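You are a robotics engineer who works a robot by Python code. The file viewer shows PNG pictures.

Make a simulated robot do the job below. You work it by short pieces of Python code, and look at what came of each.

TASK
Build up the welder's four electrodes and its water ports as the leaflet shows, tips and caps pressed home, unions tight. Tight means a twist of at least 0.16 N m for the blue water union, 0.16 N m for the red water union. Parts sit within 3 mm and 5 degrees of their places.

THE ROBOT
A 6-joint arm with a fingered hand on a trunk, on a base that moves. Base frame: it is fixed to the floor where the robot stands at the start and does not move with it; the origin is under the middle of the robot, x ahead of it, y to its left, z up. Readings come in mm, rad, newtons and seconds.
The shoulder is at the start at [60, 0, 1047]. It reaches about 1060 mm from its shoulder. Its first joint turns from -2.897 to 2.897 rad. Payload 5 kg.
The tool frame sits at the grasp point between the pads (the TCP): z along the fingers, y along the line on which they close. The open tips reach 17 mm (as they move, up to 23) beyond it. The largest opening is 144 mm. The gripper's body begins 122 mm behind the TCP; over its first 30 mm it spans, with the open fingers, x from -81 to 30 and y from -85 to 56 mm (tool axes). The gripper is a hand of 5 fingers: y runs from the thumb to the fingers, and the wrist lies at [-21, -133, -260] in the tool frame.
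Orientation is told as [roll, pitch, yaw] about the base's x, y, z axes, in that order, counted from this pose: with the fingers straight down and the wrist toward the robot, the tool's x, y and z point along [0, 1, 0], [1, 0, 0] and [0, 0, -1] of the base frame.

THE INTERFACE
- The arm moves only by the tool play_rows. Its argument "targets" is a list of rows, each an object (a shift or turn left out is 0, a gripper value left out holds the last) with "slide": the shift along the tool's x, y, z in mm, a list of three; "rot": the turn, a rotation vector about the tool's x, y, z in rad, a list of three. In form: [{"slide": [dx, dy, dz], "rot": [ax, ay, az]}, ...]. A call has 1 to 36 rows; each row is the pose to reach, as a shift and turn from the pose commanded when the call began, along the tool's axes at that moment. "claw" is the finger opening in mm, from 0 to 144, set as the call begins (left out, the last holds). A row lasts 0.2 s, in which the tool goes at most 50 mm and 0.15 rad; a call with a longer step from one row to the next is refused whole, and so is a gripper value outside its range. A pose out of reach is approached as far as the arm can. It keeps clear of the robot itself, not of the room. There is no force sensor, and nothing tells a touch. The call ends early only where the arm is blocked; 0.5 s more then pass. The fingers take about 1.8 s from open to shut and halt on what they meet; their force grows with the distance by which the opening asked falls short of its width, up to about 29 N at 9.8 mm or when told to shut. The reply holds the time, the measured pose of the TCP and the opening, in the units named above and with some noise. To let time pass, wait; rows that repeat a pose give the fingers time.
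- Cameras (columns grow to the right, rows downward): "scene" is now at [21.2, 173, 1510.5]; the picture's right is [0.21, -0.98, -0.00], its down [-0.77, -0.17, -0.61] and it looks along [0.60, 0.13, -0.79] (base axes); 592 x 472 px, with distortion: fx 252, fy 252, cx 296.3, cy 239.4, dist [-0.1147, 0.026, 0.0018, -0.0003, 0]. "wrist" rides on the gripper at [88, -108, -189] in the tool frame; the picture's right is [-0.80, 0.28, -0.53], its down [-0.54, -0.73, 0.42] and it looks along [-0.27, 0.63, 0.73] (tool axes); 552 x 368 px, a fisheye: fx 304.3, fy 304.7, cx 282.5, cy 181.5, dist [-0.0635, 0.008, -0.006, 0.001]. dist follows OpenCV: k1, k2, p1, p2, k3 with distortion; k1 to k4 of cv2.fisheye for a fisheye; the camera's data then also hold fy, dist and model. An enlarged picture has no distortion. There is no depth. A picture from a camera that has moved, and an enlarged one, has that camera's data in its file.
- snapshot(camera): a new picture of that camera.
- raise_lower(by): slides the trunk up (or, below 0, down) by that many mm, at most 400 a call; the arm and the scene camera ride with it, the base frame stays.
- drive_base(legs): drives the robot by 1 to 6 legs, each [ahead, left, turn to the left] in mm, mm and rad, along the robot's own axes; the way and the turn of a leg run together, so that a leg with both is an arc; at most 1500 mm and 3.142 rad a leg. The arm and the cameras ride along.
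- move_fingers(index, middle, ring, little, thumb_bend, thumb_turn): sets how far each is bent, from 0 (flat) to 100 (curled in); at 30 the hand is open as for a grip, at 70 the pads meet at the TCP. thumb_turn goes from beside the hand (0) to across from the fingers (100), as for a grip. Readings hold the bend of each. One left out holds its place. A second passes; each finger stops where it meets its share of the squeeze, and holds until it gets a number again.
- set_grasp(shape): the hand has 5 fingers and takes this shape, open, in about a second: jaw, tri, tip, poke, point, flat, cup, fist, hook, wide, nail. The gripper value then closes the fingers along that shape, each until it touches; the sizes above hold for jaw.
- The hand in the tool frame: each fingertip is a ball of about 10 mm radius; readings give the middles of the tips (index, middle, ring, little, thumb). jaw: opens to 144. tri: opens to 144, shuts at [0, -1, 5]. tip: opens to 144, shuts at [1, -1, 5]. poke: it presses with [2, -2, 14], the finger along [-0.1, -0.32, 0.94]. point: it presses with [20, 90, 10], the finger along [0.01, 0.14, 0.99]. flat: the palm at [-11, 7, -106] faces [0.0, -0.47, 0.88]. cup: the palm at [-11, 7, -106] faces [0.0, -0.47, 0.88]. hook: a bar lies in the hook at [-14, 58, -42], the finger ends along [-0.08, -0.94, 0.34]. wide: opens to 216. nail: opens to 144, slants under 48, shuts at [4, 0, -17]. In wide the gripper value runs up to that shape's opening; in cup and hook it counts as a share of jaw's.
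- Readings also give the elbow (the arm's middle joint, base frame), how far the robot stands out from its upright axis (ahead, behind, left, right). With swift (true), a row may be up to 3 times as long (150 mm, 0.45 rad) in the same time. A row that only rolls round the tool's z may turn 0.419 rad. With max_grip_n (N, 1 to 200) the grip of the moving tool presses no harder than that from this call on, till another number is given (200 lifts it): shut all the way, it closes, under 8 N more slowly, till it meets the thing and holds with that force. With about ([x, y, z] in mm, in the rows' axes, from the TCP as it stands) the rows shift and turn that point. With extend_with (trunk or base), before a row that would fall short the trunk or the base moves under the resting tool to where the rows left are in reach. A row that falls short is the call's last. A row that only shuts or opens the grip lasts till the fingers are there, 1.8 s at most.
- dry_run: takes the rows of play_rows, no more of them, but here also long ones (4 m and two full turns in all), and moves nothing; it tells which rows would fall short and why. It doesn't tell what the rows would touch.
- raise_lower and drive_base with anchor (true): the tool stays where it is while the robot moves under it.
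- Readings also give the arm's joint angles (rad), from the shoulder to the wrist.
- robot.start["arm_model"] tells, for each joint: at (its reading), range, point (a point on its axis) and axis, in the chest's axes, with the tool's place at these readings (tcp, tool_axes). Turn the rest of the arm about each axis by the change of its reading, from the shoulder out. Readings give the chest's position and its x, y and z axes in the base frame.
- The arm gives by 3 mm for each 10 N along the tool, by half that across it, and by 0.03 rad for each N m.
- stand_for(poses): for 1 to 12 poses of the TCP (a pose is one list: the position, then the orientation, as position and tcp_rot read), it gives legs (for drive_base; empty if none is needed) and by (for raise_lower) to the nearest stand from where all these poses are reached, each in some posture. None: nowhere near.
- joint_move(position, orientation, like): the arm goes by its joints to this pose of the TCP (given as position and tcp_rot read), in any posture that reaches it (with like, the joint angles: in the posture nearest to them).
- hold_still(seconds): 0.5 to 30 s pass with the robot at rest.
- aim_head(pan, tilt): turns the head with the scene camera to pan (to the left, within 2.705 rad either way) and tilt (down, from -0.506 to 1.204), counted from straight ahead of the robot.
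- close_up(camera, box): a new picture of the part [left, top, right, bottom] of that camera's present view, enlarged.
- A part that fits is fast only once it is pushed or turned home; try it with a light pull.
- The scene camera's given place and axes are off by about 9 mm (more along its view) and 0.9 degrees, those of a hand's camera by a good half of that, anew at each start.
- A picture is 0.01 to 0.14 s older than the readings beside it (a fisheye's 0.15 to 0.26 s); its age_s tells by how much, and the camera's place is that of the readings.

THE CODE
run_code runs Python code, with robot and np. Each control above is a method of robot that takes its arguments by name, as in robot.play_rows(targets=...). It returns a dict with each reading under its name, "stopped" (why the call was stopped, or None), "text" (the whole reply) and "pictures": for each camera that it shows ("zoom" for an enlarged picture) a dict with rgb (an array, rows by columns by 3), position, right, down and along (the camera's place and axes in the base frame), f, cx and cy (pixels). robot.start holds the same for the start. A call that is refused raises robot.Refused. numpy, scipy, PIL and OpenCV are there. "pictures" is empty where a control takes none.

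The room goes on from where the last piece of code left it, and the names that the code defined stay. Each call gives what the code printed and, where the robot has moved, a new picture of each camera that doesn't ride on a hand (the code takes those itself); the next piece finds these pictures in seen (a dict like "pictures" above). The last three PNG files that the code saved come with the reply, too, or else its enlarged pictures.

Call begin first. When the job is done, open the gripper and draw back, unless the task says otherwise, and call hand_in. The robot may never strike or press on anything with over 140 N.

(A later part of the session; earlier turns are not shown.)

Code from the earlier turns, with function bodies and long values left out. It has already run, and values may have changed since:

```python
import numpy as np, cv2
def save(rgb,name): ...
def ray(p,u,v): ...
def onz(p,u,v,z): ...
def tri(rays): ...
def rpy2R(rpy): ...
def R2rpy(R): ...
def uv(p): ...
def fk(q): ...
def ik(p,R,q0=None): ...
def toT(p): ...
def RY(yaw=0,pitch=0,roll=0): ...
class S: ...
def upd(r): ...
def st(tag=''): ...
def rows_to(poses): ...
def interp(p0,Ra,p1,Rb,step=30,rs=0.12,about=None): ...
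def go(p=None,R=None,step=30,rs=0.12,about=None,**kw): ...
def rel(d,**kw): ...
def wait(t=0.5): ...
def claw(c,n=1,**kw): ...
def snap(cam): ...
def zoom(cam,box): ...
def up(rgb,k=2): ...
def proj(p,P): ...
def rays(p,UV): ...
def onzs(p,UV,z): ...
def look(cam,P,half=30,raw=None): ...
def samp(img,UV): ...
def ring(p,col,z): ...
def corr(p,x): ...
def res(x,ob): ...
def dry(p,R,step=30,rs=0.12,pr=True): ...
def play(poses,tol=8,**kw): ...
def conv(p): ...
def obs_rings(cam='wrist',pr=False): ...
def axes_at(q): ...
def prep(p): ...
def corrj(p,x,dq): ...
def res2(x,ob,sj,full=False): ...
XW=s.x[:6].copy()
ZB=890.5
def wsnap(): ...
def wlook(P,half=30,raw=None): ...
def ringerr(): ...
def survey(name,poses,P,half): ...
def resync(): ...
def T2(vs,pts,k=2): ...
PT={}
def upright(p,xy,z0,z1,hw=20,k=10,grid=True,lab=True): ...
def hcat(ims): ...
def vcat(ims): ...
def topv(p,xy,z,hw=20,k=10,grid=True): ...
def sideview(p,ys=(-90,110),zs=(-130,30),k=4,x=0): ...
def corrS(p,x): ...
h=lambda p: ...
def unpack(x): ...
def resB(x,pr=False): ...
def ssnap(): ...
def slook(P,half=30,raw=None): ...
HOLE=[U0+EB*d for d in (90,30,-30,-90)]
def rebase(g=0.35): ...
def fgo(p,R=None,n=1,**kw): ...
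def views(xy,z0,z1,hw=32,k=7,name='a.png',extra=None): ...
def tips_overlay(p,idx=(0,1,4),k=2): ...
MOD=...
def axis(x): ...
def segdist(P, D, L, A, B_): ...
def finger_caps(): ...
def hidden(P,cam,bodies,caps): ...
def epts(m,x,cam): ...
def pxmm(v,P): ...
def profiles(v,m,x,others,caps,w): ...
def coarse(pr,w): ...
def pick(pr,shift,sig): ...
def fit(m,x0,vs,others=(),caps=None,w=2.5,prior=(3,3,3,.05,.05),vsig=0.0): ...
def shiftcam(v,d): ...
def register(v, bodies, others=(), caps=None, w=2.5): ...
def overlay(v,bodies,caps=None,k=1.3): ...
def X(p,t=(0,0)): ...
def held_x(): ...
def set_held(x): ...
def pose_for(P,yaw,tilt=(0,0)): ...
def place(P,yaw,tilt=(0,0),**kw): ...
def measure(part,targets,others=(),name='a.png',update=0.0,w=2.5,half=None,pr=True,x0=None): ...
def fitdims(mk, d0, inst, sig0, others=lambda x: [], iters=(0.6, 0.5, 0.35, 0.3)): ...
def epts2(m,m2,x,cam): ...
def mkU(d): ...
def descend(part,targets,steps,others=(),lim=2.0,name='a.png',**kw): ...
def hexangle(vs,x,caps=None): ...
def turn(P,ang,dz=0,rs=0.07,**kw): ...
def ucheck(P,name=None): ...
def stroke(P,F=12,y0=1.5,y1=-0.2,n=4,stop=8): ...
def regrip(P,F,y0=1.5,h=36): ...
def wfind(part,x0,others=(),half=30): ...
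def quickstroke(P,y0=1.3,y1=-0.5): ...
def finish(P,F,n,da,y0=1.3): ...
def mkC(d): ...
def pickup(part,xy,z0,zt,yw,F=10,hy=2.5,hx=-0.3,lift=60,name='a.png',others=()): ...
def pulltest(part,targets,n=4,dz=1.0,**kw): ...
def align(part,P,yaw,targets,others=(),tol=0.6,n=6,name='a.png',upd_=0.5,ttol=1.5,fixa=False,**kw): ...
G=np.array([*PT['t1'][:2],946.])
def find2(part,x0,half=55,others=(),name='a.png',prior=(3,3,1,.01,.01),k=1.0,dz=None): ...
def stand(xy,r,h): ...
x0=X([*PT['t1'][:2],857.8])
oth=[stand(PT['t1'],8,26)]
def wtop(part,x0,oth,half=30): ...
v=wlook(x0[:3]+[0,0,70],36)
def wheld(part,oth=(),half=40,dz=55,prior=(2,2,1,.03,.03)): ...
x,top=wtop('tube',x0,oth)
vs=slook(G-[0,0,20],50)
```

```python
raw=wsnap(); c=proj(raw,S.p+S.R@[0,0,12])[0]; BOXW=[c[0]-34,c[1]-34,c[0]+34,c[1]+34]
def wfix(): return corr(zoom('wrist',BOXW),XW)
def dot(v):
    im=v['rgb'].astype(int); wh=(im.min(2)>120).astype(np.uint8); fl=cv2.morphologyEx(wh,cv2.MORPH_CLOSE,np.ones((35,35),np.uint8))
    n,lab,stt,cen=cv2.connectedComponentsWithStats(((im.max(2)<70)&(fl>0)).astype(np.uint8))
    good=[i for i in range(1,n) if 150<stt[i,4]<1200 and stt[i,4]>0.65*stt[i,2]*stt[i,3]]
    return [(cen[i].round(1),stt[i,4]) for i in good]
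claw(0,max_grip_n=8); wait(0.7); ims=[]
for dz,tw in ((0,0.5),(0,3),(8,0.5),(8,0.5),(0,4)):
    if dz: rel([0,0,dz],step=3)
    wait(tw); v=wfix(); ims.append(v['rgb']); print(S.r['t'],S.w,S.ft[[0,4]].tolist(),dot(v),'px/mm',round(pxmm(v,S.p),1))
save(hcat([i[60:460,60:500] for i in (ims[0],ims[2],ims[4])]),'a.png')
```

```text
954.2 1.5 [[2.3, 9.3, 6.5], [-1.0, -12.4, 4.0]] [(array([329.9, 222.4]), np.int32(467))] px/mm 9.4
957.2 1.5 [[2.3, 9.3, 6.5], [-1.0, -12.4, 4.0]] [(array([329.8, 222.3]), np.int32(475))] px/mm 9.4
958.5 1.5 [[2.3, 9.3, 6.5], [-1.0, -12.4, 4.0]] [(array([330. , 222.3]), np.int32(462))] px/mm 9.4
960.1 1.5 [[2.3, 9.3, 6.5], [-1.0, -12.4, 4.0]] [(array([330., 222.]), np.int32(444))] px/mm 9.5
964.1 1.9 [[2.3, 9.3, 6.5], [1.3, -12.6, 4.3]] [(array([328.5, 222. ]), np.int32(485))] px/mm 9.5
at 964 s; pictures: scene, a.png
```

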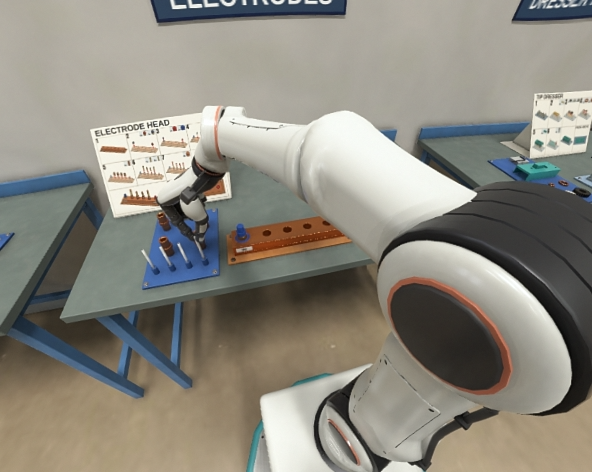

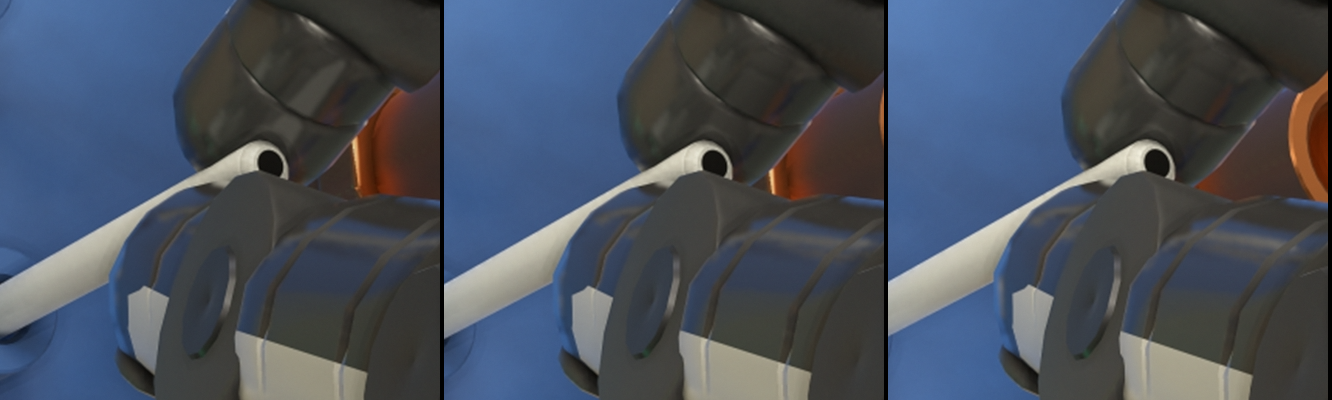

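```python
S.hp=np.array([1.0,-0.5,88.5]); S.ha=np.array([0,0,-1.])
rel([0,0,20],step=4); rel([0,0,50],step=10); print(dot(wfix()))
def holes(i): return [('hole',X(HOLE[j])) for j in sorted(range(4),key=lambda j:abs(j-i))[:1]]
place([545,240,962],1.2,step=15); place([*HOLE[0][:2],962],1.4,step=20); rebase(); print(dot(wfix()))
place(HOLE[0]+[0,0,25],1.4,step=10); rebase(); st()
x=measure('tube',holes(0),update=1,w=4); print(S.hp,S.ha,dot(wfix()))
```

```text
[(array([329.2, 218. ]), np.int32(535))]
[(array([324.7, 223.8]), np.int32(519))]
 p [ 551.6    86.87 1003.2 ] rpy [0.001 0.001 1.401] | p-cmd [-0.2   0.09 -0.52] dR [-0.001  0.001  0.001] | w 2.9 ft [2.8 9.3 4.4] [  0.7 -12.6   4.4] z0 918.0 
part [548.23  83.55 914.64] tilt deg [0.2 1.5] | vs held [-2.2 -2.9 -0.1] | off [-2.62 -2.86 24.14] [(194, 201), (144, 144)] [(array([-0.12, -0.34]), 78), (array([1.08, 0.66]), 69)]
[ 2.675 -3.757 88.568] [ 0.003  0.025 -1.   ] [(array([324.6, 223.9]), np.int32(519))]
at 973 s; pictures: scene, a.png
```

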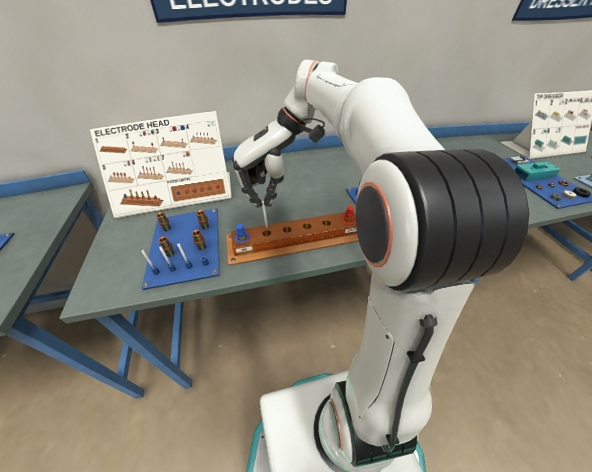

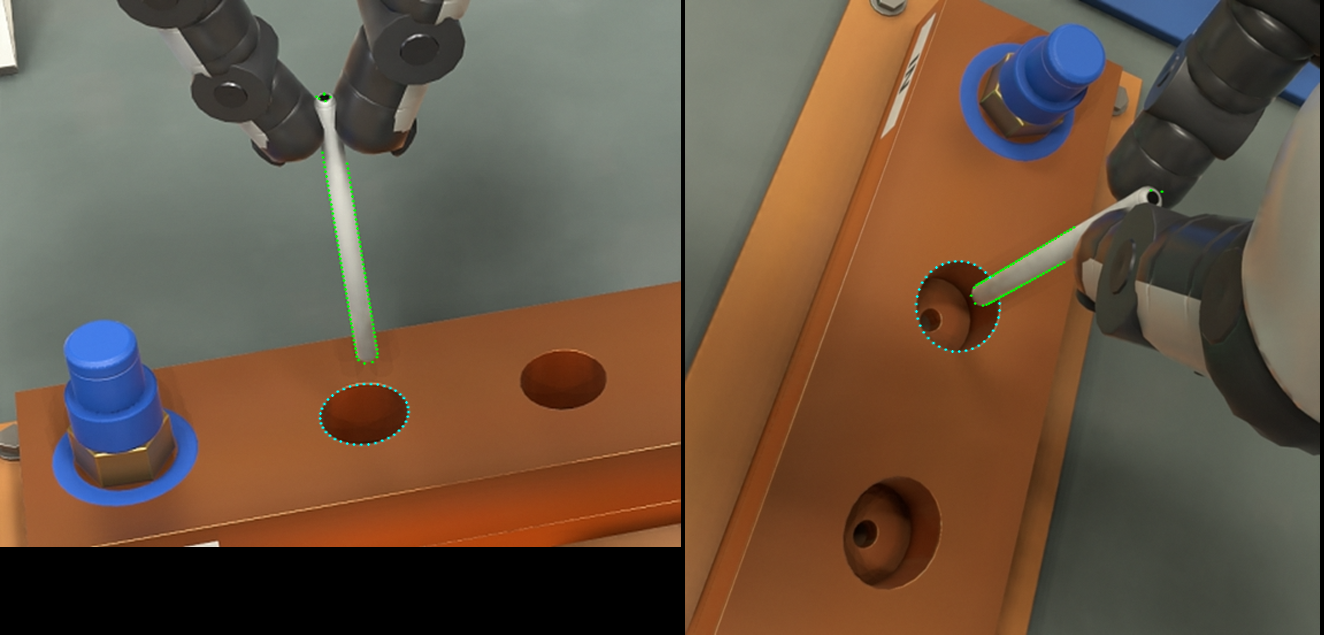

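```python
def hidden(P,cam,bodies,caps):
    D=cam-P; L=np.linalg.norm(D,axis=1); D=D/L[:,None]; hid=np.zeros(len(P),bool)
    ts=np.arange(0.6,130,0.8)
    for m,x,mar in bodies:
        a=axis(x); Q=P[:,None,:]+D[:,None,:]*ts[None,:,None]-x[:3]; z=Q@a; rr=np.sqrt(np.maximum((Q**2).sum(-1)-z*z,0))
        for r,z0,z1,_ in m['cyl']:
            hh=(rr<r-0.25+mar)&(z>z0+0.1-mar)&(z<z1-0.1+mar)
            if 'bore' in m: hh&=~((rr<m['bore'][0]-0.3-mar)&(z>m['bore'][1]))
            hid|=hh.any(1)
    for A,B_,r in caps: hid|=segdist(P,D,L,A,B_)<r
    return hid
MOD['hole']=dict(cyl=[(30,-34,-0.2,0)],circ=[(13,0,'full'),(3.55,-26,'full')],H=0,bore=(13,-26.5))
ZF=ZB-26
place(HOLE[0]+[0,0,10],1.4,step=5,rs=0.02); rebase(); x=measure('tube',holes(0),update=0.7,name=None)
place([*HOLE[0][:2],ZF+10],1.4,step=5); rebase()
x=align('tube',[*HOLE[0][:2],ZF+3],1.4,holes(0),tol=0.55,ttol=1.0); print(dot(wfix()))
```

```text
part [551.46  86.39 901.07] tilt deg [-0.1  0.6] | vs held [ 1.1 -0.8 -0.7] | off [ 0.62 -0.01 10.57] [(196, 200), (138, 138)] [(array([-0.1 , -0.13]), 69), (array([ 0.47, -0.58]), 82)]
part [550.75  86.39 867.69] tilt deg [0.2 0.2] | vs held [-1.2 -0.3  0.6] | off [ -0.09  -0.02 -22.81] [(165, 169), (144, 144)] [(array([-0.11, -0.39]), 70), (array([ 0.19, -0.7 ]), 69)]
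 p [554.53  87.53 956.2 ] rpy [ 0.007 -0.033  1.394] | p-cmd [ 1.16  0.35 -0.42] dR [-0.001  0.001 -0.006] | w 3.2 ft [2.3 8.9 5.1] [  0.7 -12.6   4.4] z0 918.0 
[(array([327.7, 219.1]), np.int32(545))]
at 978 s; pictures: scene, a.png
```

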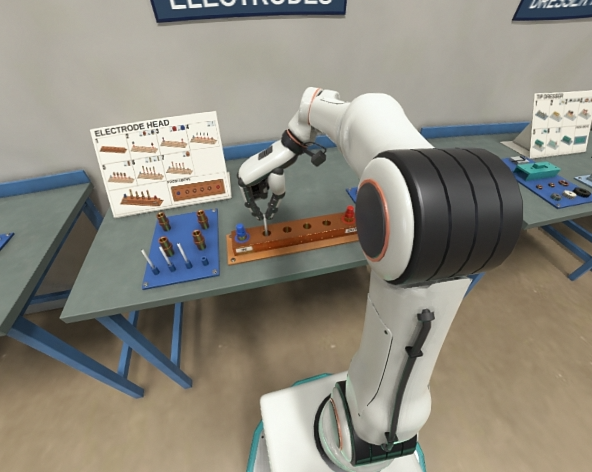

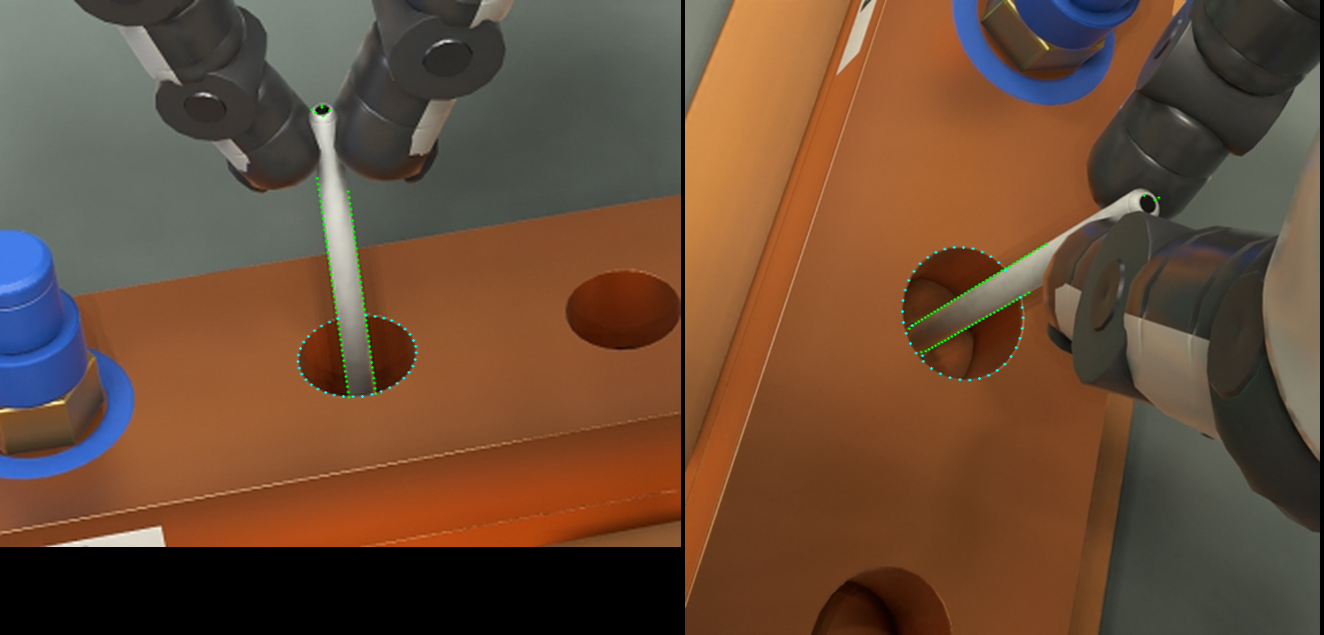

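```python
x=descend('tube',holes(0),[3,2,2,2,1.5,1.5,1.5,1.5],lim=2.5); print(dot(wfix()))
```

```text
off [ -0.6  -0.5 -25.5] tilt [0.1 0.1] lag 0.3 arm [-0.4 -0.9  0.2] in hand [ 2.  -3.8 88.7] 156 132
off [ -0.5   0.1 -27.7] tilt [-0.1  0.3] lag 0.1 arm [-0.8 -1.  -0.6] in hand [ 1.6 -3.3 88.2] 149 125
off [ -0.4   0.1 -29.2] tilt [0.3 0.3] lag 0.6 arm [1.  0.2 0.9] in hand [ 3.1 -4.5 89.2] 151 134
off [ -0.4   0.4 -31.5] tilt [-0.2  0.3] lag 0.3 arm [ 0.4  0.7 -1. ] in hand [ 2.5 -4.6 87.6] 144 130
off [ -0.6  -0.3 -32.9] tilt [0.3 0.3] lag 0.4 arm [ 1.2 -0.3  0.3] in hand [ 3.4 -4.5 88.7] 139 125
off [ -0.4  -0.1 -34.3] tilt [-0.3  0.4] lag 0.5 arm [0.2 0.  0.9] in hand [ 2.2 -4.4 89.3] 137 118
off [ -0.5  -0.1 -34.5] tilt [0.3 0.1] lag 1.8 arm [-0.6 -1.   1.7] in hand [ 1.7 -3.2 88.7] 133 104
off [ -0.5  -0.  -34.4] tilt [-0.1  0.2] lag 3.4 arm [-1.  -0.8  2.7] in hand [ 1.5 -3.6 88.2] 133 103
[(array([332.2, 215. ]), np.int32(553))]
at 987 s; pictures: scene, a.png
```

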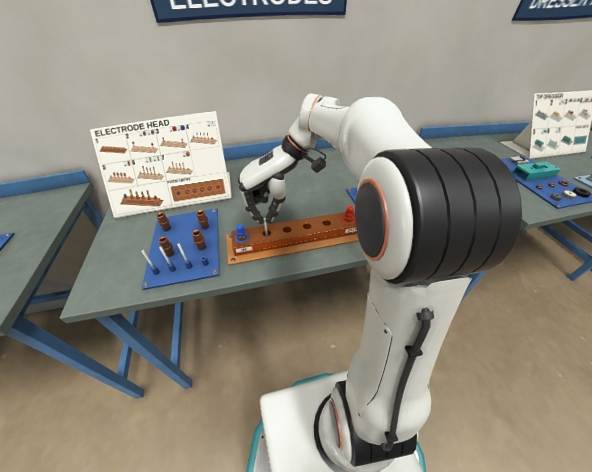

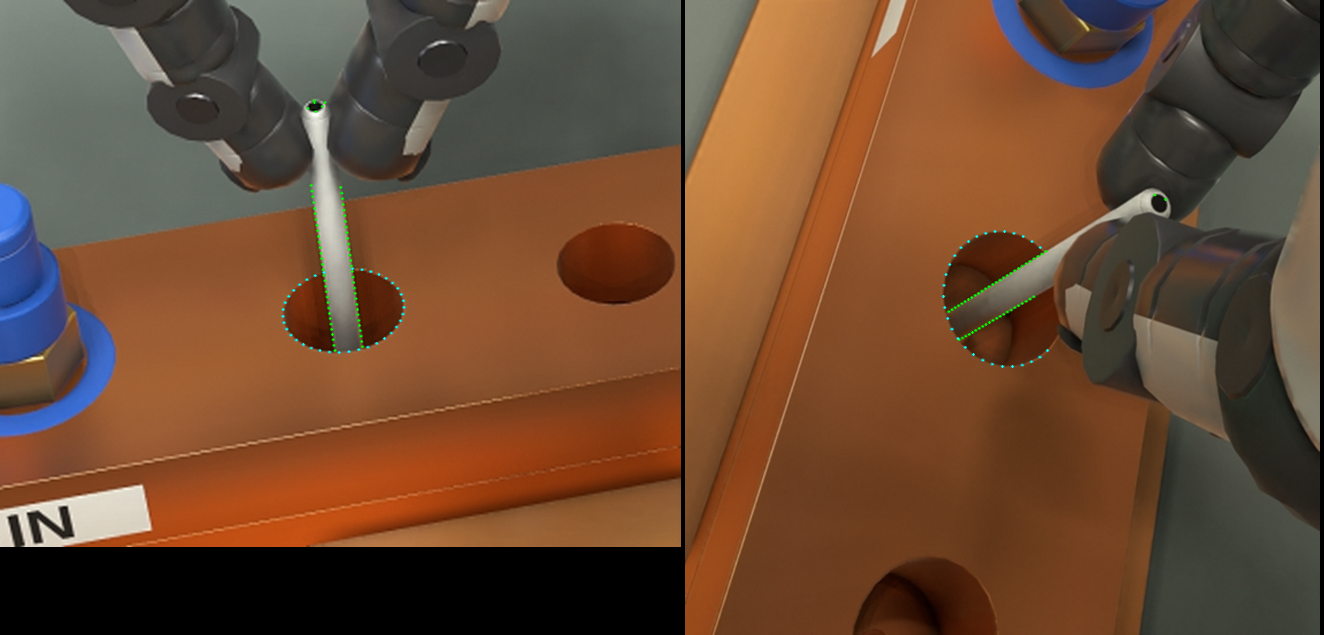

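```python
rel([0,0,2.5],step=1); wait(); x=measure('tube',holes(0),x0=S.x,name=None)
ok=pulltest('tube',holes(0),3); print('fast',ok)
x=descend('tube',holes(0),[2,2,1.5],lim=9,name=None)
rel([0,0,1.5],step=1); claw(22); wait(1.0); x=measure('tube',holes(0),x0=S.x,w=4)
```

```text
part [550.33  86.33 856.05] tilt deg [-0.1  0.1] | vs held [-0. -0. -0.] | off [ -0.51  -0.07 -34.45] [(135, 135), (105, 105)] [(array([-0.15, -0.18]), 69), (array([-0.61,  0.25]), 57)]
pull cmd 1.0 part rose 0.1 arm [ 0.  -1.  -0.5]
pull cmd 2.0 part rose 1.5 arm [ 0.1 -0.8 -0.6]
fast False
off [ -0.5  -0.4 -34.5] tilt [0.2 0.3] lag 0.5 arm [ 0.9  0.1 -0.1] in hand [ 3.  -4.9 87.9] 135 119
off [ -0.4  -0.4 -34.2] tilt [-0.1  0.4] lag 2.7 arm [ 0.7 -0.2  1.7] in hand [ 2.9 -4.6 87.4] 137 117
off [ -0.6  -0.4 -34.7] tilt [0.  1.2] lag 3.8 arm [-0.7 -0.1  2.8] in hand [ 1.8 -4.8 87.5] 134 103
part [550.73  86.02 856.2 ] tilt deg [-2.3  0.7] | vs held [0.4 0.  0.4] | off [ -0.12  -0.38 -34.3 ] [(183, 183), (194, 195)] [(array([-0.06, -0.22]), 70), (array([-0.11, -0.24]), 47)]
at 998 s; pictures: scene, a.png
```

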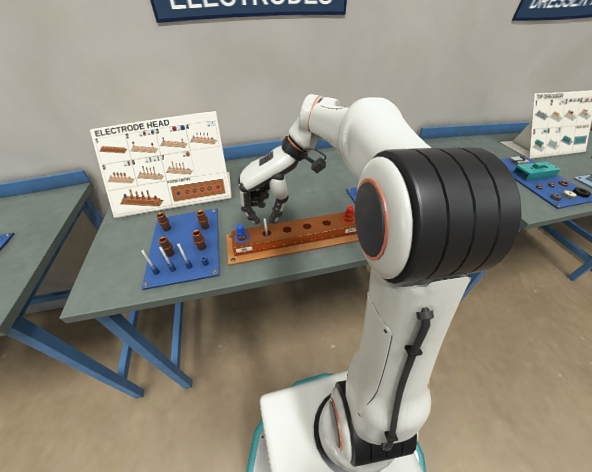

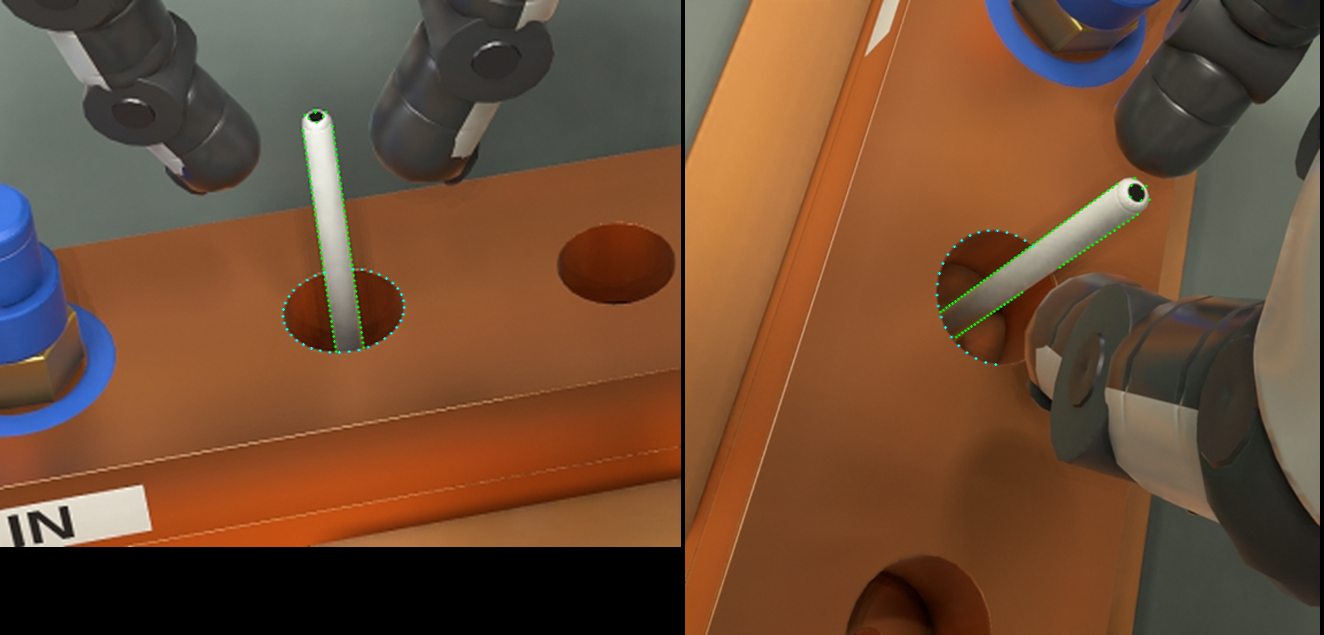

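```python
XT={0:x.copy()}
def get_tube(nm,yw=1.0):
    xy=PT[nm][:2]; G=np.array([*xy,946.]); x0=X([*xy,857.8]); oth=[stand(xy,8,26)]
    fgo([S.cp[0],S.cp[1],1000],S.cR,step=12); fgo([max(540,xy[0]),200,1005],yw,step=25); rebase(); fgo(G+[0,0,50],yw,step=20); rebase(); fgo(G+[0,0,22],yw,step=10); rebase()
    fgo(G,yw,step=5)
    for i in range(8):
        x,top=wtop('tube',x0,oth); e=S.R.T@(top-S.p)-[0.7,-0.8,0]; e[2]=0
        if abs(e[0])<0.7 and abs(e[1])<1.5: break
        rel(S.R@e*0.6); wait()
    else: raise RuntimeError('not centred')
    claw(0,max_grip_n=8); wait(0.7); d0=dot(wfix()); print('closed',S.w,d0)
    S.hp=np.array([1.0,-0.5,S.p[2]-857.8]); S.ha=np.array([0,0,-1.])
    rel([0,0,16],step=3); wait(1.0); d1=dot(wfix()); print('lifted',S.w,d1)
    if not d0 or not d1 or np.linalg.norm(d1[0][0]-d0[0][0])>10: raise RuntimeError('tube moves')
    rel([0,0,16],step=4); rel([0,0,75],step=12)
def over_hole(i,yw=1.4):
    place([545,220,965],1.2,step=20); place([*HOLE[i][:2],965],yw,step=20); rebase(); print(dot(wfix()))
    place(HOLE[i]+[0,0,25],yw,step=10); rebase(); x=measure('tube',holes(i),update=1,w=5,name=None)
    place(HOLE[i]+[0,0,10],yw,step=5,rs=0.02); rebase(); x=measure('tube',holes(i),update=0.7,name=None)
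    place([*HOLE[i][:2],ZF+10],yw,step=5); rebase()
    return align('tube',[*HOLE[i][:2],ZF+3],yw,holes(i),tol=0.55,ttol=1.0)
get_tube('t2'); x=over_hole(1)
```

```text
wrist top [511.3 311.2 949.8] in tool [-1.  -0.4 -6.4] [(138, 138)]
wrist top [511.2 311.4 949.8] in tool [-0.1 -1.6 -4.4] [(138, 138)]
wrist top [508.1 312.  949.8] in tool [ 3.6 -1.9 -5.1] [(166, 166)]
wrist top [508.8 311.7 949.8] in tool [ 1.1  0.1 -4.6] [(158, 158)]
closed 5.5 [(array([355. , 217.7]), np.int32(563))]
lifted 5.5 [(array([355.2, 216.1]), np.int32(560))]
[(array([36.6, 41.2]), np.int32(221)), (array([354.9, 207.1]), np.int32(544))]
part [550.55  22.97 915.83] tilt deg [-1.6  2.2] | vs held [ 0.9 -4.6  1. ] | off [ 0.95 -3.44 25.33] [(104, 201), (150, 151)] [(array([ 0.01, -0.3 ]), 78), (array([-0.01, -0.08]), 81)]
part [549.04  24.84 899.48] tilt deg [2.  2.3] | vs held [-1.7 -1.3 -0.2] | off [-0.56 -1.58  8.98] [(192, 199), (147, 147)] [(array([-0.12, -0.28]), 69), (array([-1.05, -0.04]), 82)]
part [547.91  28.63 867.08] tilt deg [ 0.9 -0.1] | vs held [-0.7 -0.4 -0.2] | off [ -1.69   2.21 -23.42] [(154, 156), (123, 126)] [(array([-0.18, -0.3 ]), 70), (array([-0.35, -0.93]), 72)]
part [549.14  26.97 867.3 ] tilt deg [ 0.6 -0. ] | vs held [-1.9  0.5 -0.8] | off [ -0.46   0.55 -23.2 ] [(161, 163), (136, 140)] [(array([-0.18, -0.26]), 70), (array([0.21, 0.26]), 69)]
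part [549.59  26.23 867.5 ] tilt deg [0.3 0.1] | vs held [ 0.5  1.3 -0.1] | off [ -0.01  -0.18 -23.  ] [(161, 161), (129, 129)] [(array([-0.13, -0.33]), 70), (array([ 0.06, -0.75]), 68)]
 p [550.79  25.43 954.7 ] rpy [ 0.001 -0.063  1.396] | p-cmd [-0.73 -1.21  0.08] dR [-0.003 -0.002 -0.004] | w 4.4 ft [ 1.9 10.   6. ] [  0.9 -11.6   4.2] z0 918.0
at 1033 s; pictures: scene, a.png
```

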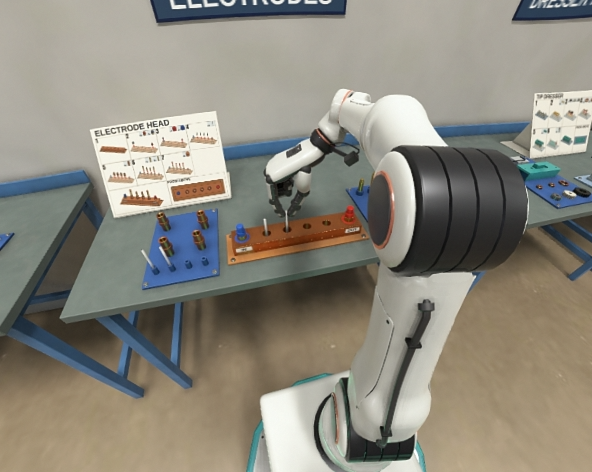

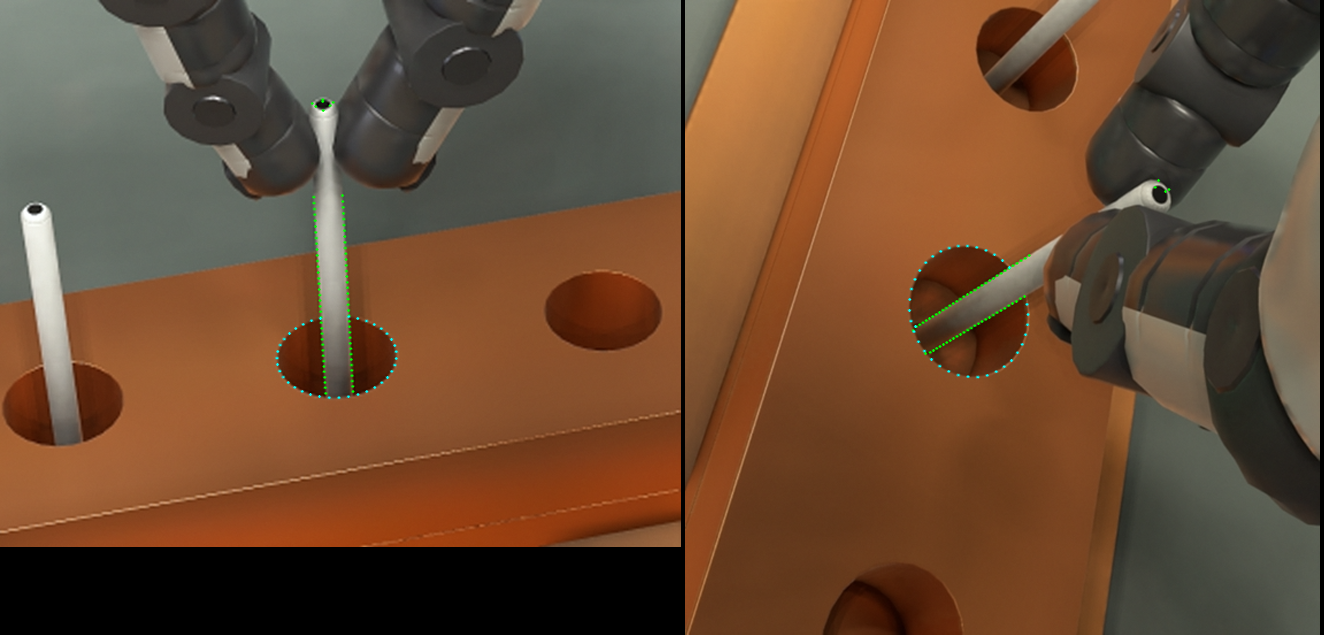

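```python
def seat_tube(i,name='b.png'):
    x=descend('tube',holes(i),[3,2,2,2,1.5,1.5,1.5],lim=2.0,name=None)
    if x[2]-ZB>-33.5:
        measure('tube',holes(i),x0=S.x); raise RuntimeError('not home')
    claw(22); wait(1.0); x=measure('tube',holes(i),x0=S.x,w=5,name=name); XT[i]=x.copy()
seat_tube(1); get_tube('t3'); x=over_hole(2)
```

```text
off [ -0.4   0.  -25.1] tilt [0.2 0.2] lag 0.9 arm [-0.9 -2.2  0.8] in hand [ 1.6 -3.8 86.9] 157 127
off [  0.4   0.4 -27.9] tilt [0.3 0.3] lag 0.1 arm [0.2 0.8 0.6] in hand [ 1.5 -6.4 87.4] 150 122
off [  0.   -0.2 -29.2] tilt [0.2 0.2] lag 0.9 arm [-0.5 -1.2  1.3] in hand [ 1.4 -5.  87.4] 147 114
off [ -0.4  -0.2 -31.3] tilt [0.  0.2] lag 0.7 arm [ 0.4 -1.3  1. ] in hand [ 2.8 -5.  87.3] 139 124
off [  0.3   0.1 -33.2] tilt [0.2 0.2] lag 0.3 arm [ 0.5 -1.8  1.4] in hand [ 2.3 -4.3 88.1] 139 113
off [ -0.5  -0.4 -34.6] tilt [-0.1 -0.2] lag 0.4 arm [-0.9 -0.8  0.1] in hand [ 1.6 -5.6 86.7] 131 100
off [ -0.4  -0.4 -36. ] tilt [0.1 0.1] lag 0.5 arm [-0.9 -1.3  1.5] in hand [ 1.5 -5.1 87.9] 130 93
part [549.08  26.09 856.25] tilt deg [ 0.3 -0.1] | vs held [-0.2  0.1  1.7] | off [ -0.52  -0.33 -34.25] [(185, 185), (176, 176)] [(array([-0.06, -0.56]), 70), (array([-0.15, -0.6 ]), 50)]
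wrist top [511.1 356.7 949.8] in tool [ 0.9 -1.  -1.8] [(143, 143)]
closed 0.6 [(array([342., 234.]), np.int32(579))]
lifted 1.0 [(array([340.7, 234.4]), np.int32(584))]
[(array([52.4, 67.3]), np.int32(210)), (array([340.8, 224.7]), np.int32(543))]
part [547.75 -40.31 916.2 ] tilt deg [-1.6  2.5] | vs held [ 0.2 -5.9  1.5] | off [-0.6  -6.73 25.7 ] [(113, 197), (136, 144)] [(array([ 0.03, -0.56]), 78), (array([-0.26,  0.48]), 81)]
part [546.63 -36.72 903.16] tilt deg [1.7 2.4] | vs held [-1.9 -2.5  1.2] | off [-1.73 -3.14 12.66] [(193, 197), (145, 145)] [(array([-0.08, -0.48]), 70), (array([ 0.18, -0.24]), 83)]
part [548.03 -34.54 866.  ] tilt deg [0.6 0.9] | vs held [-0.7 -0.6  0.1] | off [ -0.33  -0.96 -24.5 ] [(160, 160), (128, 136)] [(array([-0.05, -0.26]), 69), (array([ 0.43, -0.61]), 69)]
part [547.93 -33.79 868.42] tilt deg [0.5 0.2] | vs held [-0.  -0.4  0.2] | off [ -0.43  -0.22 -22.08] [(165, 165), (130, 134)] [(array([ 0.  , -0.39]), 69), (array([-0.08, -1.09]), 69)]
 p [550.54 -32.2  956.4 ] rpy [ 0.014 -0.078  1.398] | p-cmd [-0.24 -0.11  0.69] dR [ 0.003  0.002 -0.001] | w 0.4 ft [3.1 7.3 6.4] [  0.5 -14.1   4. ] z0 918.0
at 1076 s; pictures: scene, b.png, a.png
```

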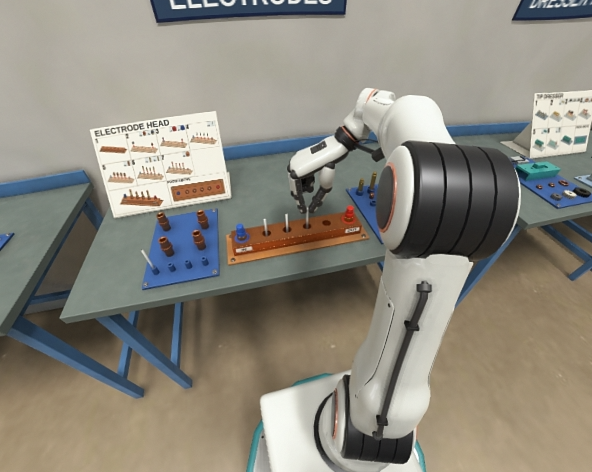

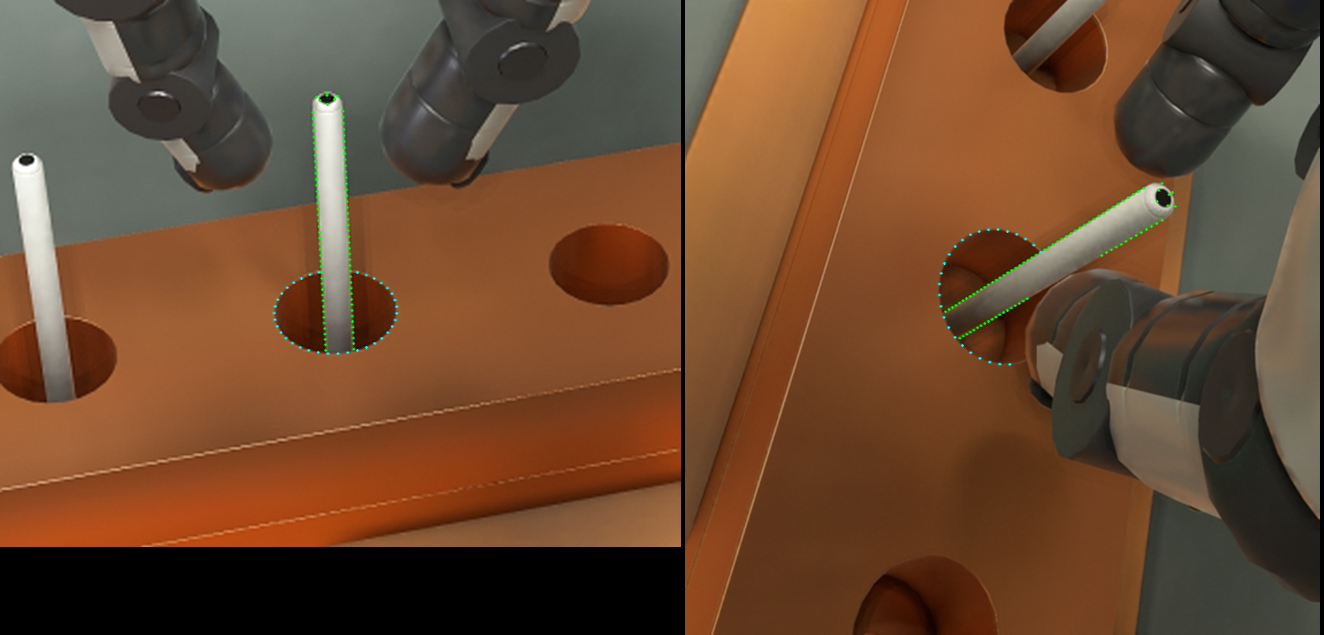

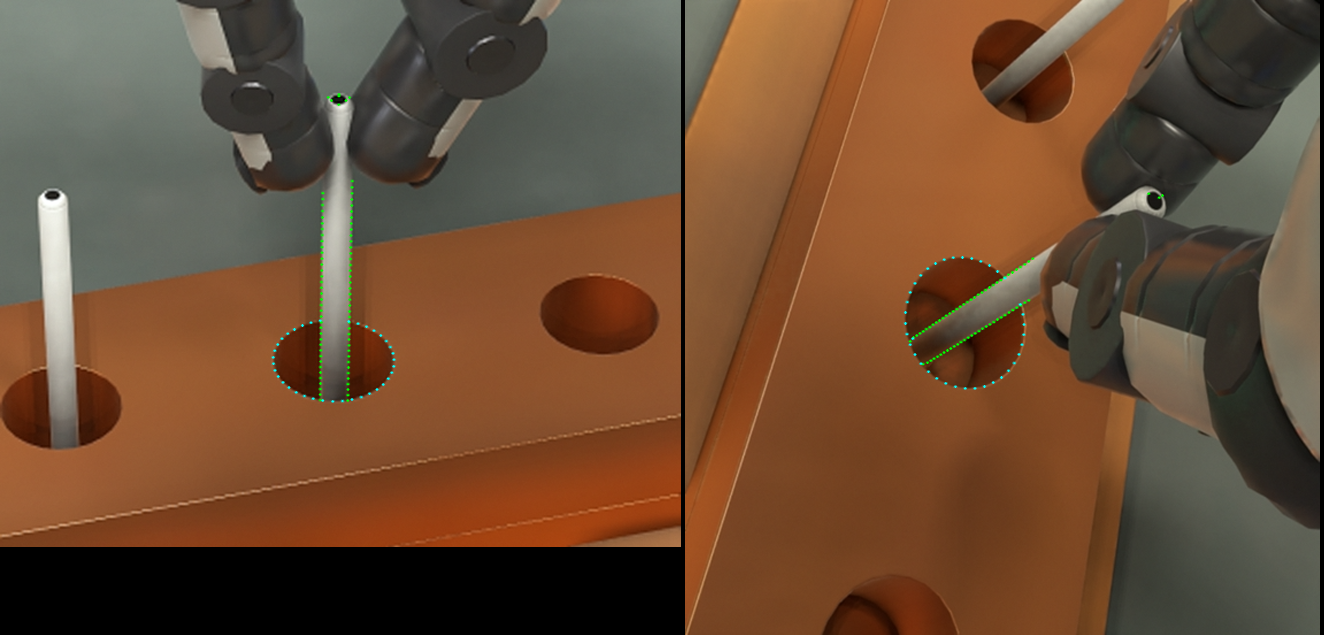

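```python
seat_tube(2,name=None); get_tube('t4'); x=over_hole(3,1.3)
```

```text
off [ -0.   -0.7 -24.6] tilt [0.7 0.2] lag 0.5 arm [ 0.9 -1.2  2.6] in hand [ 1.9 -8.5 89. ] 161 132
off [ -0.4  -0.1 -26.3] tilt [0.2 0.1] lag 0.8 arm [0.1 0.5 2.5] in hand [ 1.2 -9.5 88.5] 154 128
off [ -0.2   0.3 -28.9] tilt [0.7 0.2] lag 0.2 arm [0.8 1.  1.4] in hand [ 1.8 -9.6 88. ] 148 122
off [ -0.5  -0.2 -30.2] tilt [0.5 0.2] lag 0.9 arm [-0.1 -0.   0.3] in hand [ 1.2 -8.9 86.3] 141 111
off [ -0.5  -0.3 -31.4] tilt [0.3 0.1] lag 1.2 arm [0.  0.  0.3] in hand [ 1.4 -9.  86. ] 138 111
off [ -0.4   0.  -33.7] tilt [0.1 0.2] lag 0.4 arm [-1.5  0.8 -0.3] in hand [-0.3 -9.2 86.1] 130 98
off [ -0.5   0.3 -34.6] tilt [0.2 0.2] lag 1.0 arm [-1.5  1.1  0.4] in hand [-0.2 -9.3 86.2] 128 96
part [551.48 -34.3  854.93] tilt deg [-1.6 -1.2] | vs held [ 3.6 -1.  -1. ] | off [  3.13  -0.73 -35.57] [(179, 188), (80, 136)] [(array([-0.07, -0.5 ]), 70), (array([-0.31, -0.02]), 48)]
wrist top [511.8 401.7 949.8] in tool [-1.  -1.  -3.5] [(147, 147)]
wrist top [513.9 402.3 949.8] in tool [ 1.1  2.3 -3.1] [(181, 181)]
wrist top [513.  402.  949.8] in tool [ 0.4 -2.2 -3.6] [(150, 150)]
closed 1.3 [(array([346.5, 211.2]), np.int32(339))]
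lifted 1.3 [(array([344.5, 210.1]), np.int32(343))]
[(array([59.8, 67.1]), np.int32(210)), (array([344.4, 209.2]), np.int32(387))]
part [544.65 -98.   915.31] tilt deg [1.2 3.7] | vs held [-3.8 -3.7 -0.1] | off [-2.46 -4.44 24.81] [(187, 201), (160, 160)] [(array([-0.06, -0.26]), 78), (array([ 0.18, -0.67]), 81)]
part [548.21 -94.05 900.61] tilt deg [0.3 0.2] | vs held [ 1.5 -1.   0.6] | off [ 1.1  -0.49 10.11] [(196, 198), (139, 139)] [(array([-0.11, -0.38]), 70), (array([ 1.16, -0.54]), 79)]
part [549.04 -92.7  865.59] tilt deg [-0.5 -0.9] | vs held [ 1.8 -0.7 -1.4] | off [  1.92   0.86 -24.91] [(156, 157), (127, 128)] [(array([-0.01, -0.3 ]), 70), (array([-0.75,  0.42]), 69)]
part [547.62 -93.21 868.  ] tilt deg [ 0.2 -0.5] | vs held [ 0.9 -0.5  1.2] | off [  0.51   0.35 -22.5 ] [(161, 163), (125, 125)] [(array([-0.2 , -0.47]), 70), (array([-0.74, -0.12]), 69)]
part [547.27 -93.8  866.61] tilt deg [ 0.1 -0.2] | vs held [ 0.2 -0.2 -1.7] | off [  0.16  -0.24 -23.89] [(159, 160), (128, 129)] [(array([-0.21, -0.47]), 69), (array([-0.61, -1.28]), 69)]
 p [548.14 -93.36 956.7 ] rpy [ 0.    -0.058  1.302] | p-cmd [ 0.13 -0.13  0.8 ] dR [0.001 0.002 0.002] | w 1.6 ft [1.5 9.7 5.6] [  0.5 -11.3   4.3] z0 916.8
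at 1125 s; pictures: scene, a.png
```

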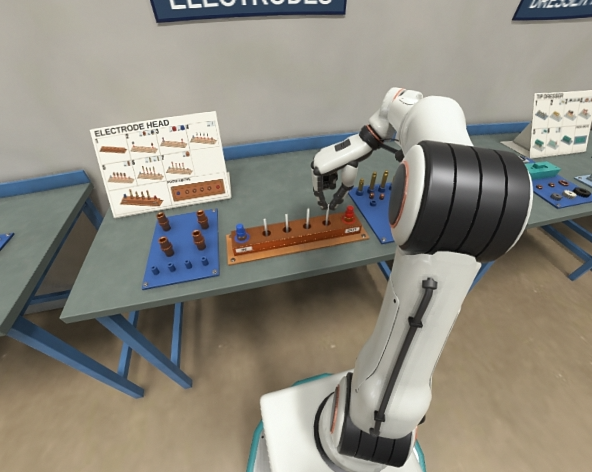

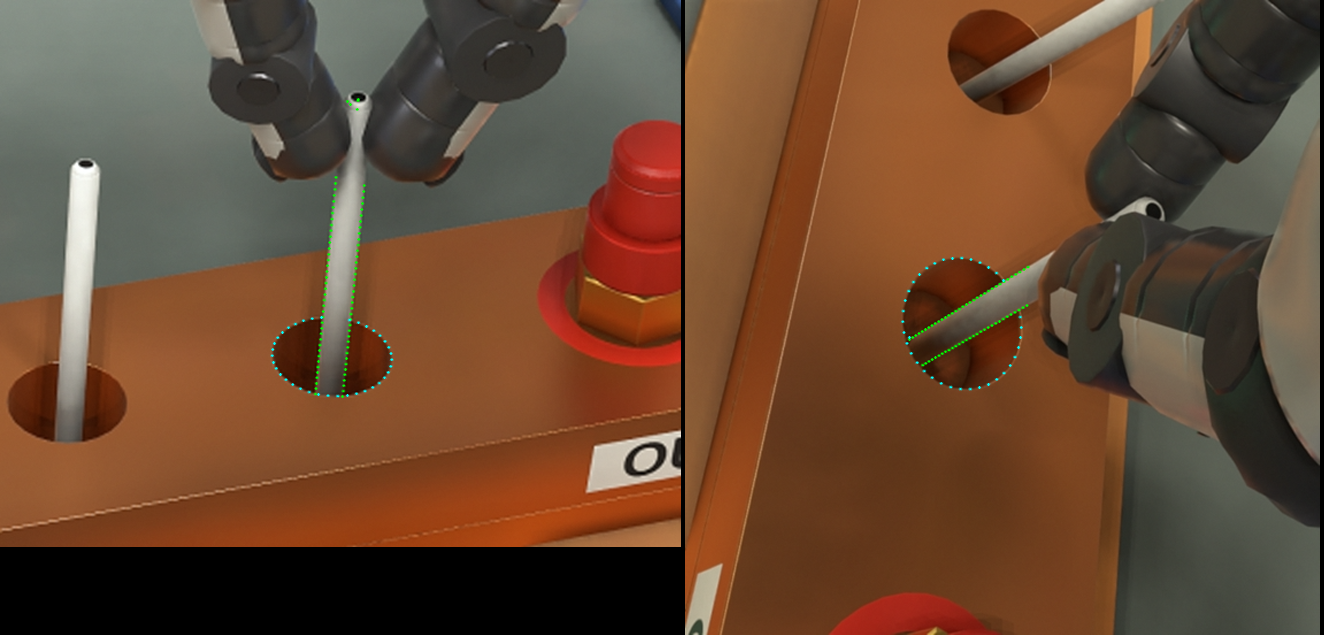

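```python
seat_tube(3,name=None)
def score(v,m,x,others,caps):
    pr=profiles(v,m,x,others,caps,0.6); G=pr['G'][pr['ok']].max(1); return (G/(G+20)).sum()/max(len(G),40)
def quickscore(v,x,z0=40):
    m=dict(cyl=[(3,z0,91.3,1)],circ=[(2.8,91.4,'back'),(1.45,92,'full')]); P,Tn=epts(m,x,v['position'])
    uv=proj(v,P); t=proj(v,P+0.2*Tn)-uv; t/=np.linalg.norm(t,axis=1)[:,None]; n=np.c_[-t[:,1],t[:,0]]*pxmm(v,P[0])*0.6
    g=np.nan_to_num(np.linalg.norm(samp(v['sm'],uv+n)-samp(v['sm'],uv-n),axis=1)); return (g/(g+40)).mean()
def tube_pose(i,others=(),targets=None,caps=None,z0=40):
    C=HOLE[i]+[0,0,30]; tb=[(MOD[n],x) for n,x in (targets or holes(i))]; x0=X([*HOLE[i][:2],856.2]); caps=finger_caps()
    vs=[slook(C,48),wlook(C,48)]; vs=[register(v,tb,[(MOD['tube'],x0,3)]) for v in vs]
    for v in vs: profiles(v,MOD['tube'],x0,[],[],1)
    ts=np.arange(-0.14,0.141,0.01); best=max(((sum(quickscore(v,X(x0[:3],(a,b)),z0) for v in vs),a,b) for a in ts for b in ts))
    x=fit(MOD['tube'],X(x0[:3],best[1:]),vs,[(m,xx,0) for m,xx in tb]+list(others),w=1.5,prior=(.5,.5,2,.05,.05)); S.vs,S.vw=vs; XT[i]=x
    print('tube',i,'foot',(x[:3]-HOLE[i]).round(1),'tilt',np.degrees(x[3:]).round(1),'top',(x[:3]+92*axis(x)-HOLE[i]).round(1),S.fq); return x
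rel([0,0,50],step=10); ims=[]
for i in (3,2,1,0):
    fgo([*(HOLE[i][:2]+[25,-12]),1005],1.35,step=15); x=tube_pose(i); ims.append(vcat([overlay(v,[(MOD['tube'],x)],k=0.62) for v in (S.vs,S.vw)]))
save(hcat(ims[::-1]),'a.png')
```

```text
off [ -0.2   0.2 -25. ] tilt [ 0.1 -0.2] lag 1.9 arm [-1.1  0.4  1.4] in hand [-0.1 -5.6 88.6] 154 119
off [ -0.4   0.3 -26.9] tilt [-0. -0.] lag 2.0 arm [-0.6 -1.4  1.4] in hand [ 1.1 -4.  88.6] 156 139
off [  0.    0.3 -29.4] tilt [-0.  -0.1] lag 1.4 arm [-0.1 -0.1  0.7] in hand [ 0.8 -5.3 88.4] 151 127
off [  0.3  -0.3 -32.8] tilt [ 0.3 -0.4] lag 0.0 arm [ 0.1 -0.4  0.9] in hand [ 0.7 -5.6 90. ] 142 108
off [  0.4  -0.3 -32.2] tilt [ 0.  -0.2] lag 2.2 arm [ 0.2 -1.3  1.5] in hand [ 0.9 -4.7 88.5] 144 120
part [547.45 -93.86 858.3 ] tilt deg [ 0.  -0.2] | vs held [-0. -0.  0.] | off [  0.34  -0.3  -32.2 ] [(145, 145), (119, 122)] [(array([-0.21, -0.47]), 70), (array([-0.9 , -0.94]), 62)]
Traceback (most recent call last):
  File "code73", line 2, in <module>
    seat_tube(3,name=None)
    ~~~~~~~~~^^^^^^^^^^^^^
  File "code71", line 5, in seat_tube
    measure('tube',holes(i),x0=S.x); raise RuntimeError('not home')
                                     ^^^^^^^^^^^^^^^^^^^^^^^^^^^^^^
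RuntimeError: not home
at 1131 s; pictures: scene, a.png
```

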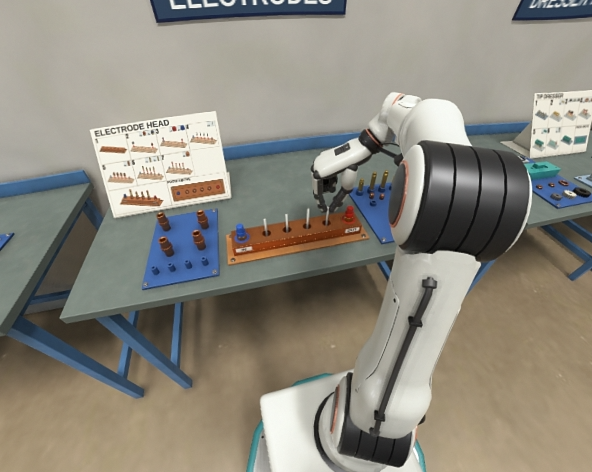

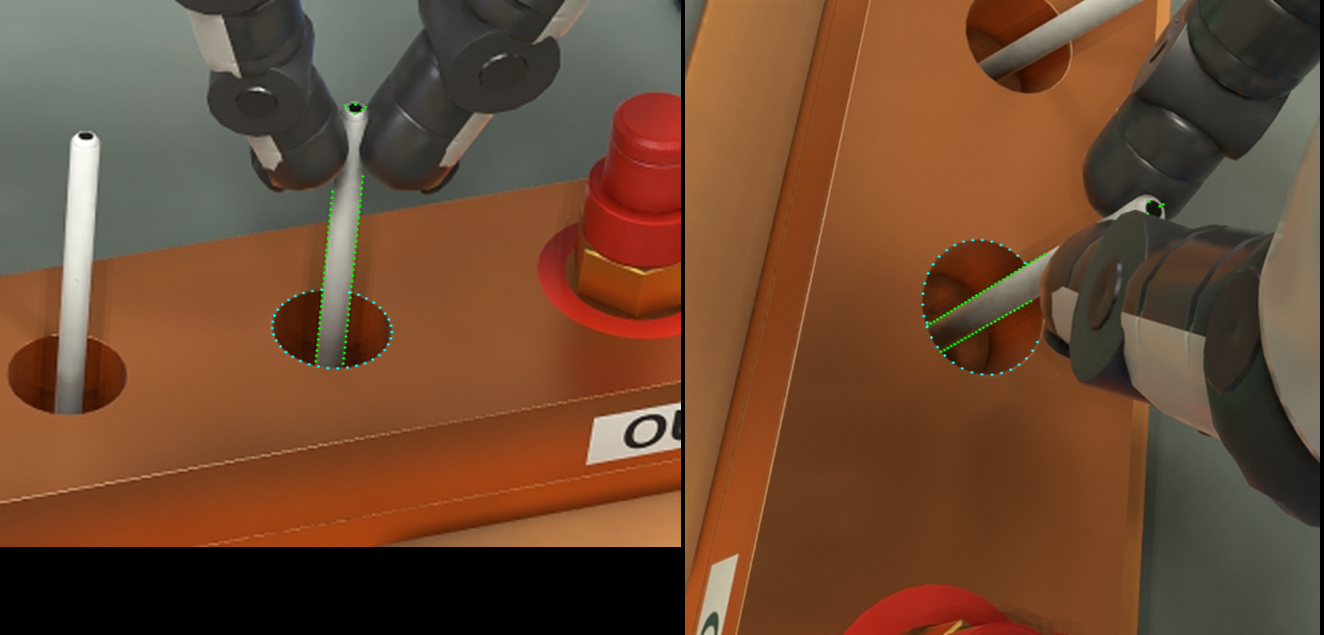

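```python
x=descend('tube',holes(3),[1.5,1.5,1],lim=2.2,name=None); claw(22); wait(1.0)
def quickscore(v,x,z0=40):
    m=dict(cyl=[(3,z0,91.3,1)],circ=[(2.8,91.4,'back'),(1.45,92,'full')]); P,Tn=epts(m,x,v['position'])
    uv=proj(v,P); t=proj(v,P+0.2*Tn)-uv; t/=np.linalg.norm(t,axis=1)[:,None]; n=np.c_[-t[:,1],t[:,0]]*pxmm(v,P[0])*0.6
    g=np.nan_to_num(np.linalg.norm(samp(v['sm'],uv+n)-samp(v['sm'],uv-n),axis=1)); return (g/(g+40)).mean()
def tube_pose(i,others=(),targets=None,caps=None,z0=40):
    C=HOLE[i]+[0,0,30]; tb=[(MOD[n],x) for n,x in (targets or holes(i))]; x0=X([*HOLE[i][:2],856.2]); caps=finger_caps()
    vs=[slook(C,48),wlook(C,48)]; vs=[register(v,tb,[(MOD['tube'],x0,3)]) for v in vs]
    for v in vs: profiles(v,MOD['tube'],x0,[],[],1)
    ts=np.arange(-0.14,0.141,0.01); best=max(((sum(quickscore(v,X(x0[:3],(a,b)),z0) for v in vs),a,b) for a in ts for b in ts))
    x=fit(MOD['tube'],X(x0[:3],best[1:]),vs,[(m,xx,0) for m,xx in tb]+list(others),w=1.5,prior=(.5,.5,2,.05,.05)); S.vs,S.vw=vs; XT[i]=x
    print('tube',i,'foot',(x[:3]-HOLE[i]).round(1),'tilt',np.degrees(x[3:]).round(1),'top',(x[:3]+92*axis(x)-HOLE[i]).round(1),S.fq); return x
rel([0,0,50],step=10); ims=[]
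for i in (3,2,1,0):
    fgo([*(HOLE[i][:2]+[25,-12]),1005],1.35,step=15); x=tube_pose(i); ims.append(vcat([overlay(v,[(MOD['tube'],x)],k=0.62) for v in (S.vs,S.vw)]))
save(hcat(ims[::-1]),'a.png')
```

```text
off [ -0.1  -0.2 -33.8] tilt [-0.  -0.3] lag -0.0 arm [-0.2 -0.9  0.1] in hand [ 0.9 -5.  87.1] 133 98
off [ -0.4  -0.2 -34.7] tilt [ 0.1 -0.1] lag 0.5 arm [-1.  -1.4  2. ] in hand [ 0.5 -4.5 88.5] 134 90
off [ -0.4  -0.2 -34.7] tilt [0.1 0.1] lag 1.5 arm [-1.1 -1.1  2.6] in hand [ 0.4 -4.6 88.1] 133 90
tube 3 foot [ -0.4  -0.1 -34.4] tilt [ 4.3 -0.7] top [ 6.6 -1.3 57.3] [(187, 187), (222, 222)]
tube 2 foot [ -0.5   0.5 -34.3] tilt [ 5.5 -3.8] top [ 8.2 -5.5 57.1] [(188, 188), (222, 222)]
tube 1 foot [ -0.3  -0.4 -34.4] tilt [ 0.1 -0.1] top [-0.1 -0.6 57.6] [(185, 185), (223, 223)]
tube 0 foot [  0.   -0.3 -34.3] tilt [-2.4  0.6] top [-3.8  0.7 57.6] [(185, 185), (223, 223)]
at 1145 s; pictures: scene, a.png
```

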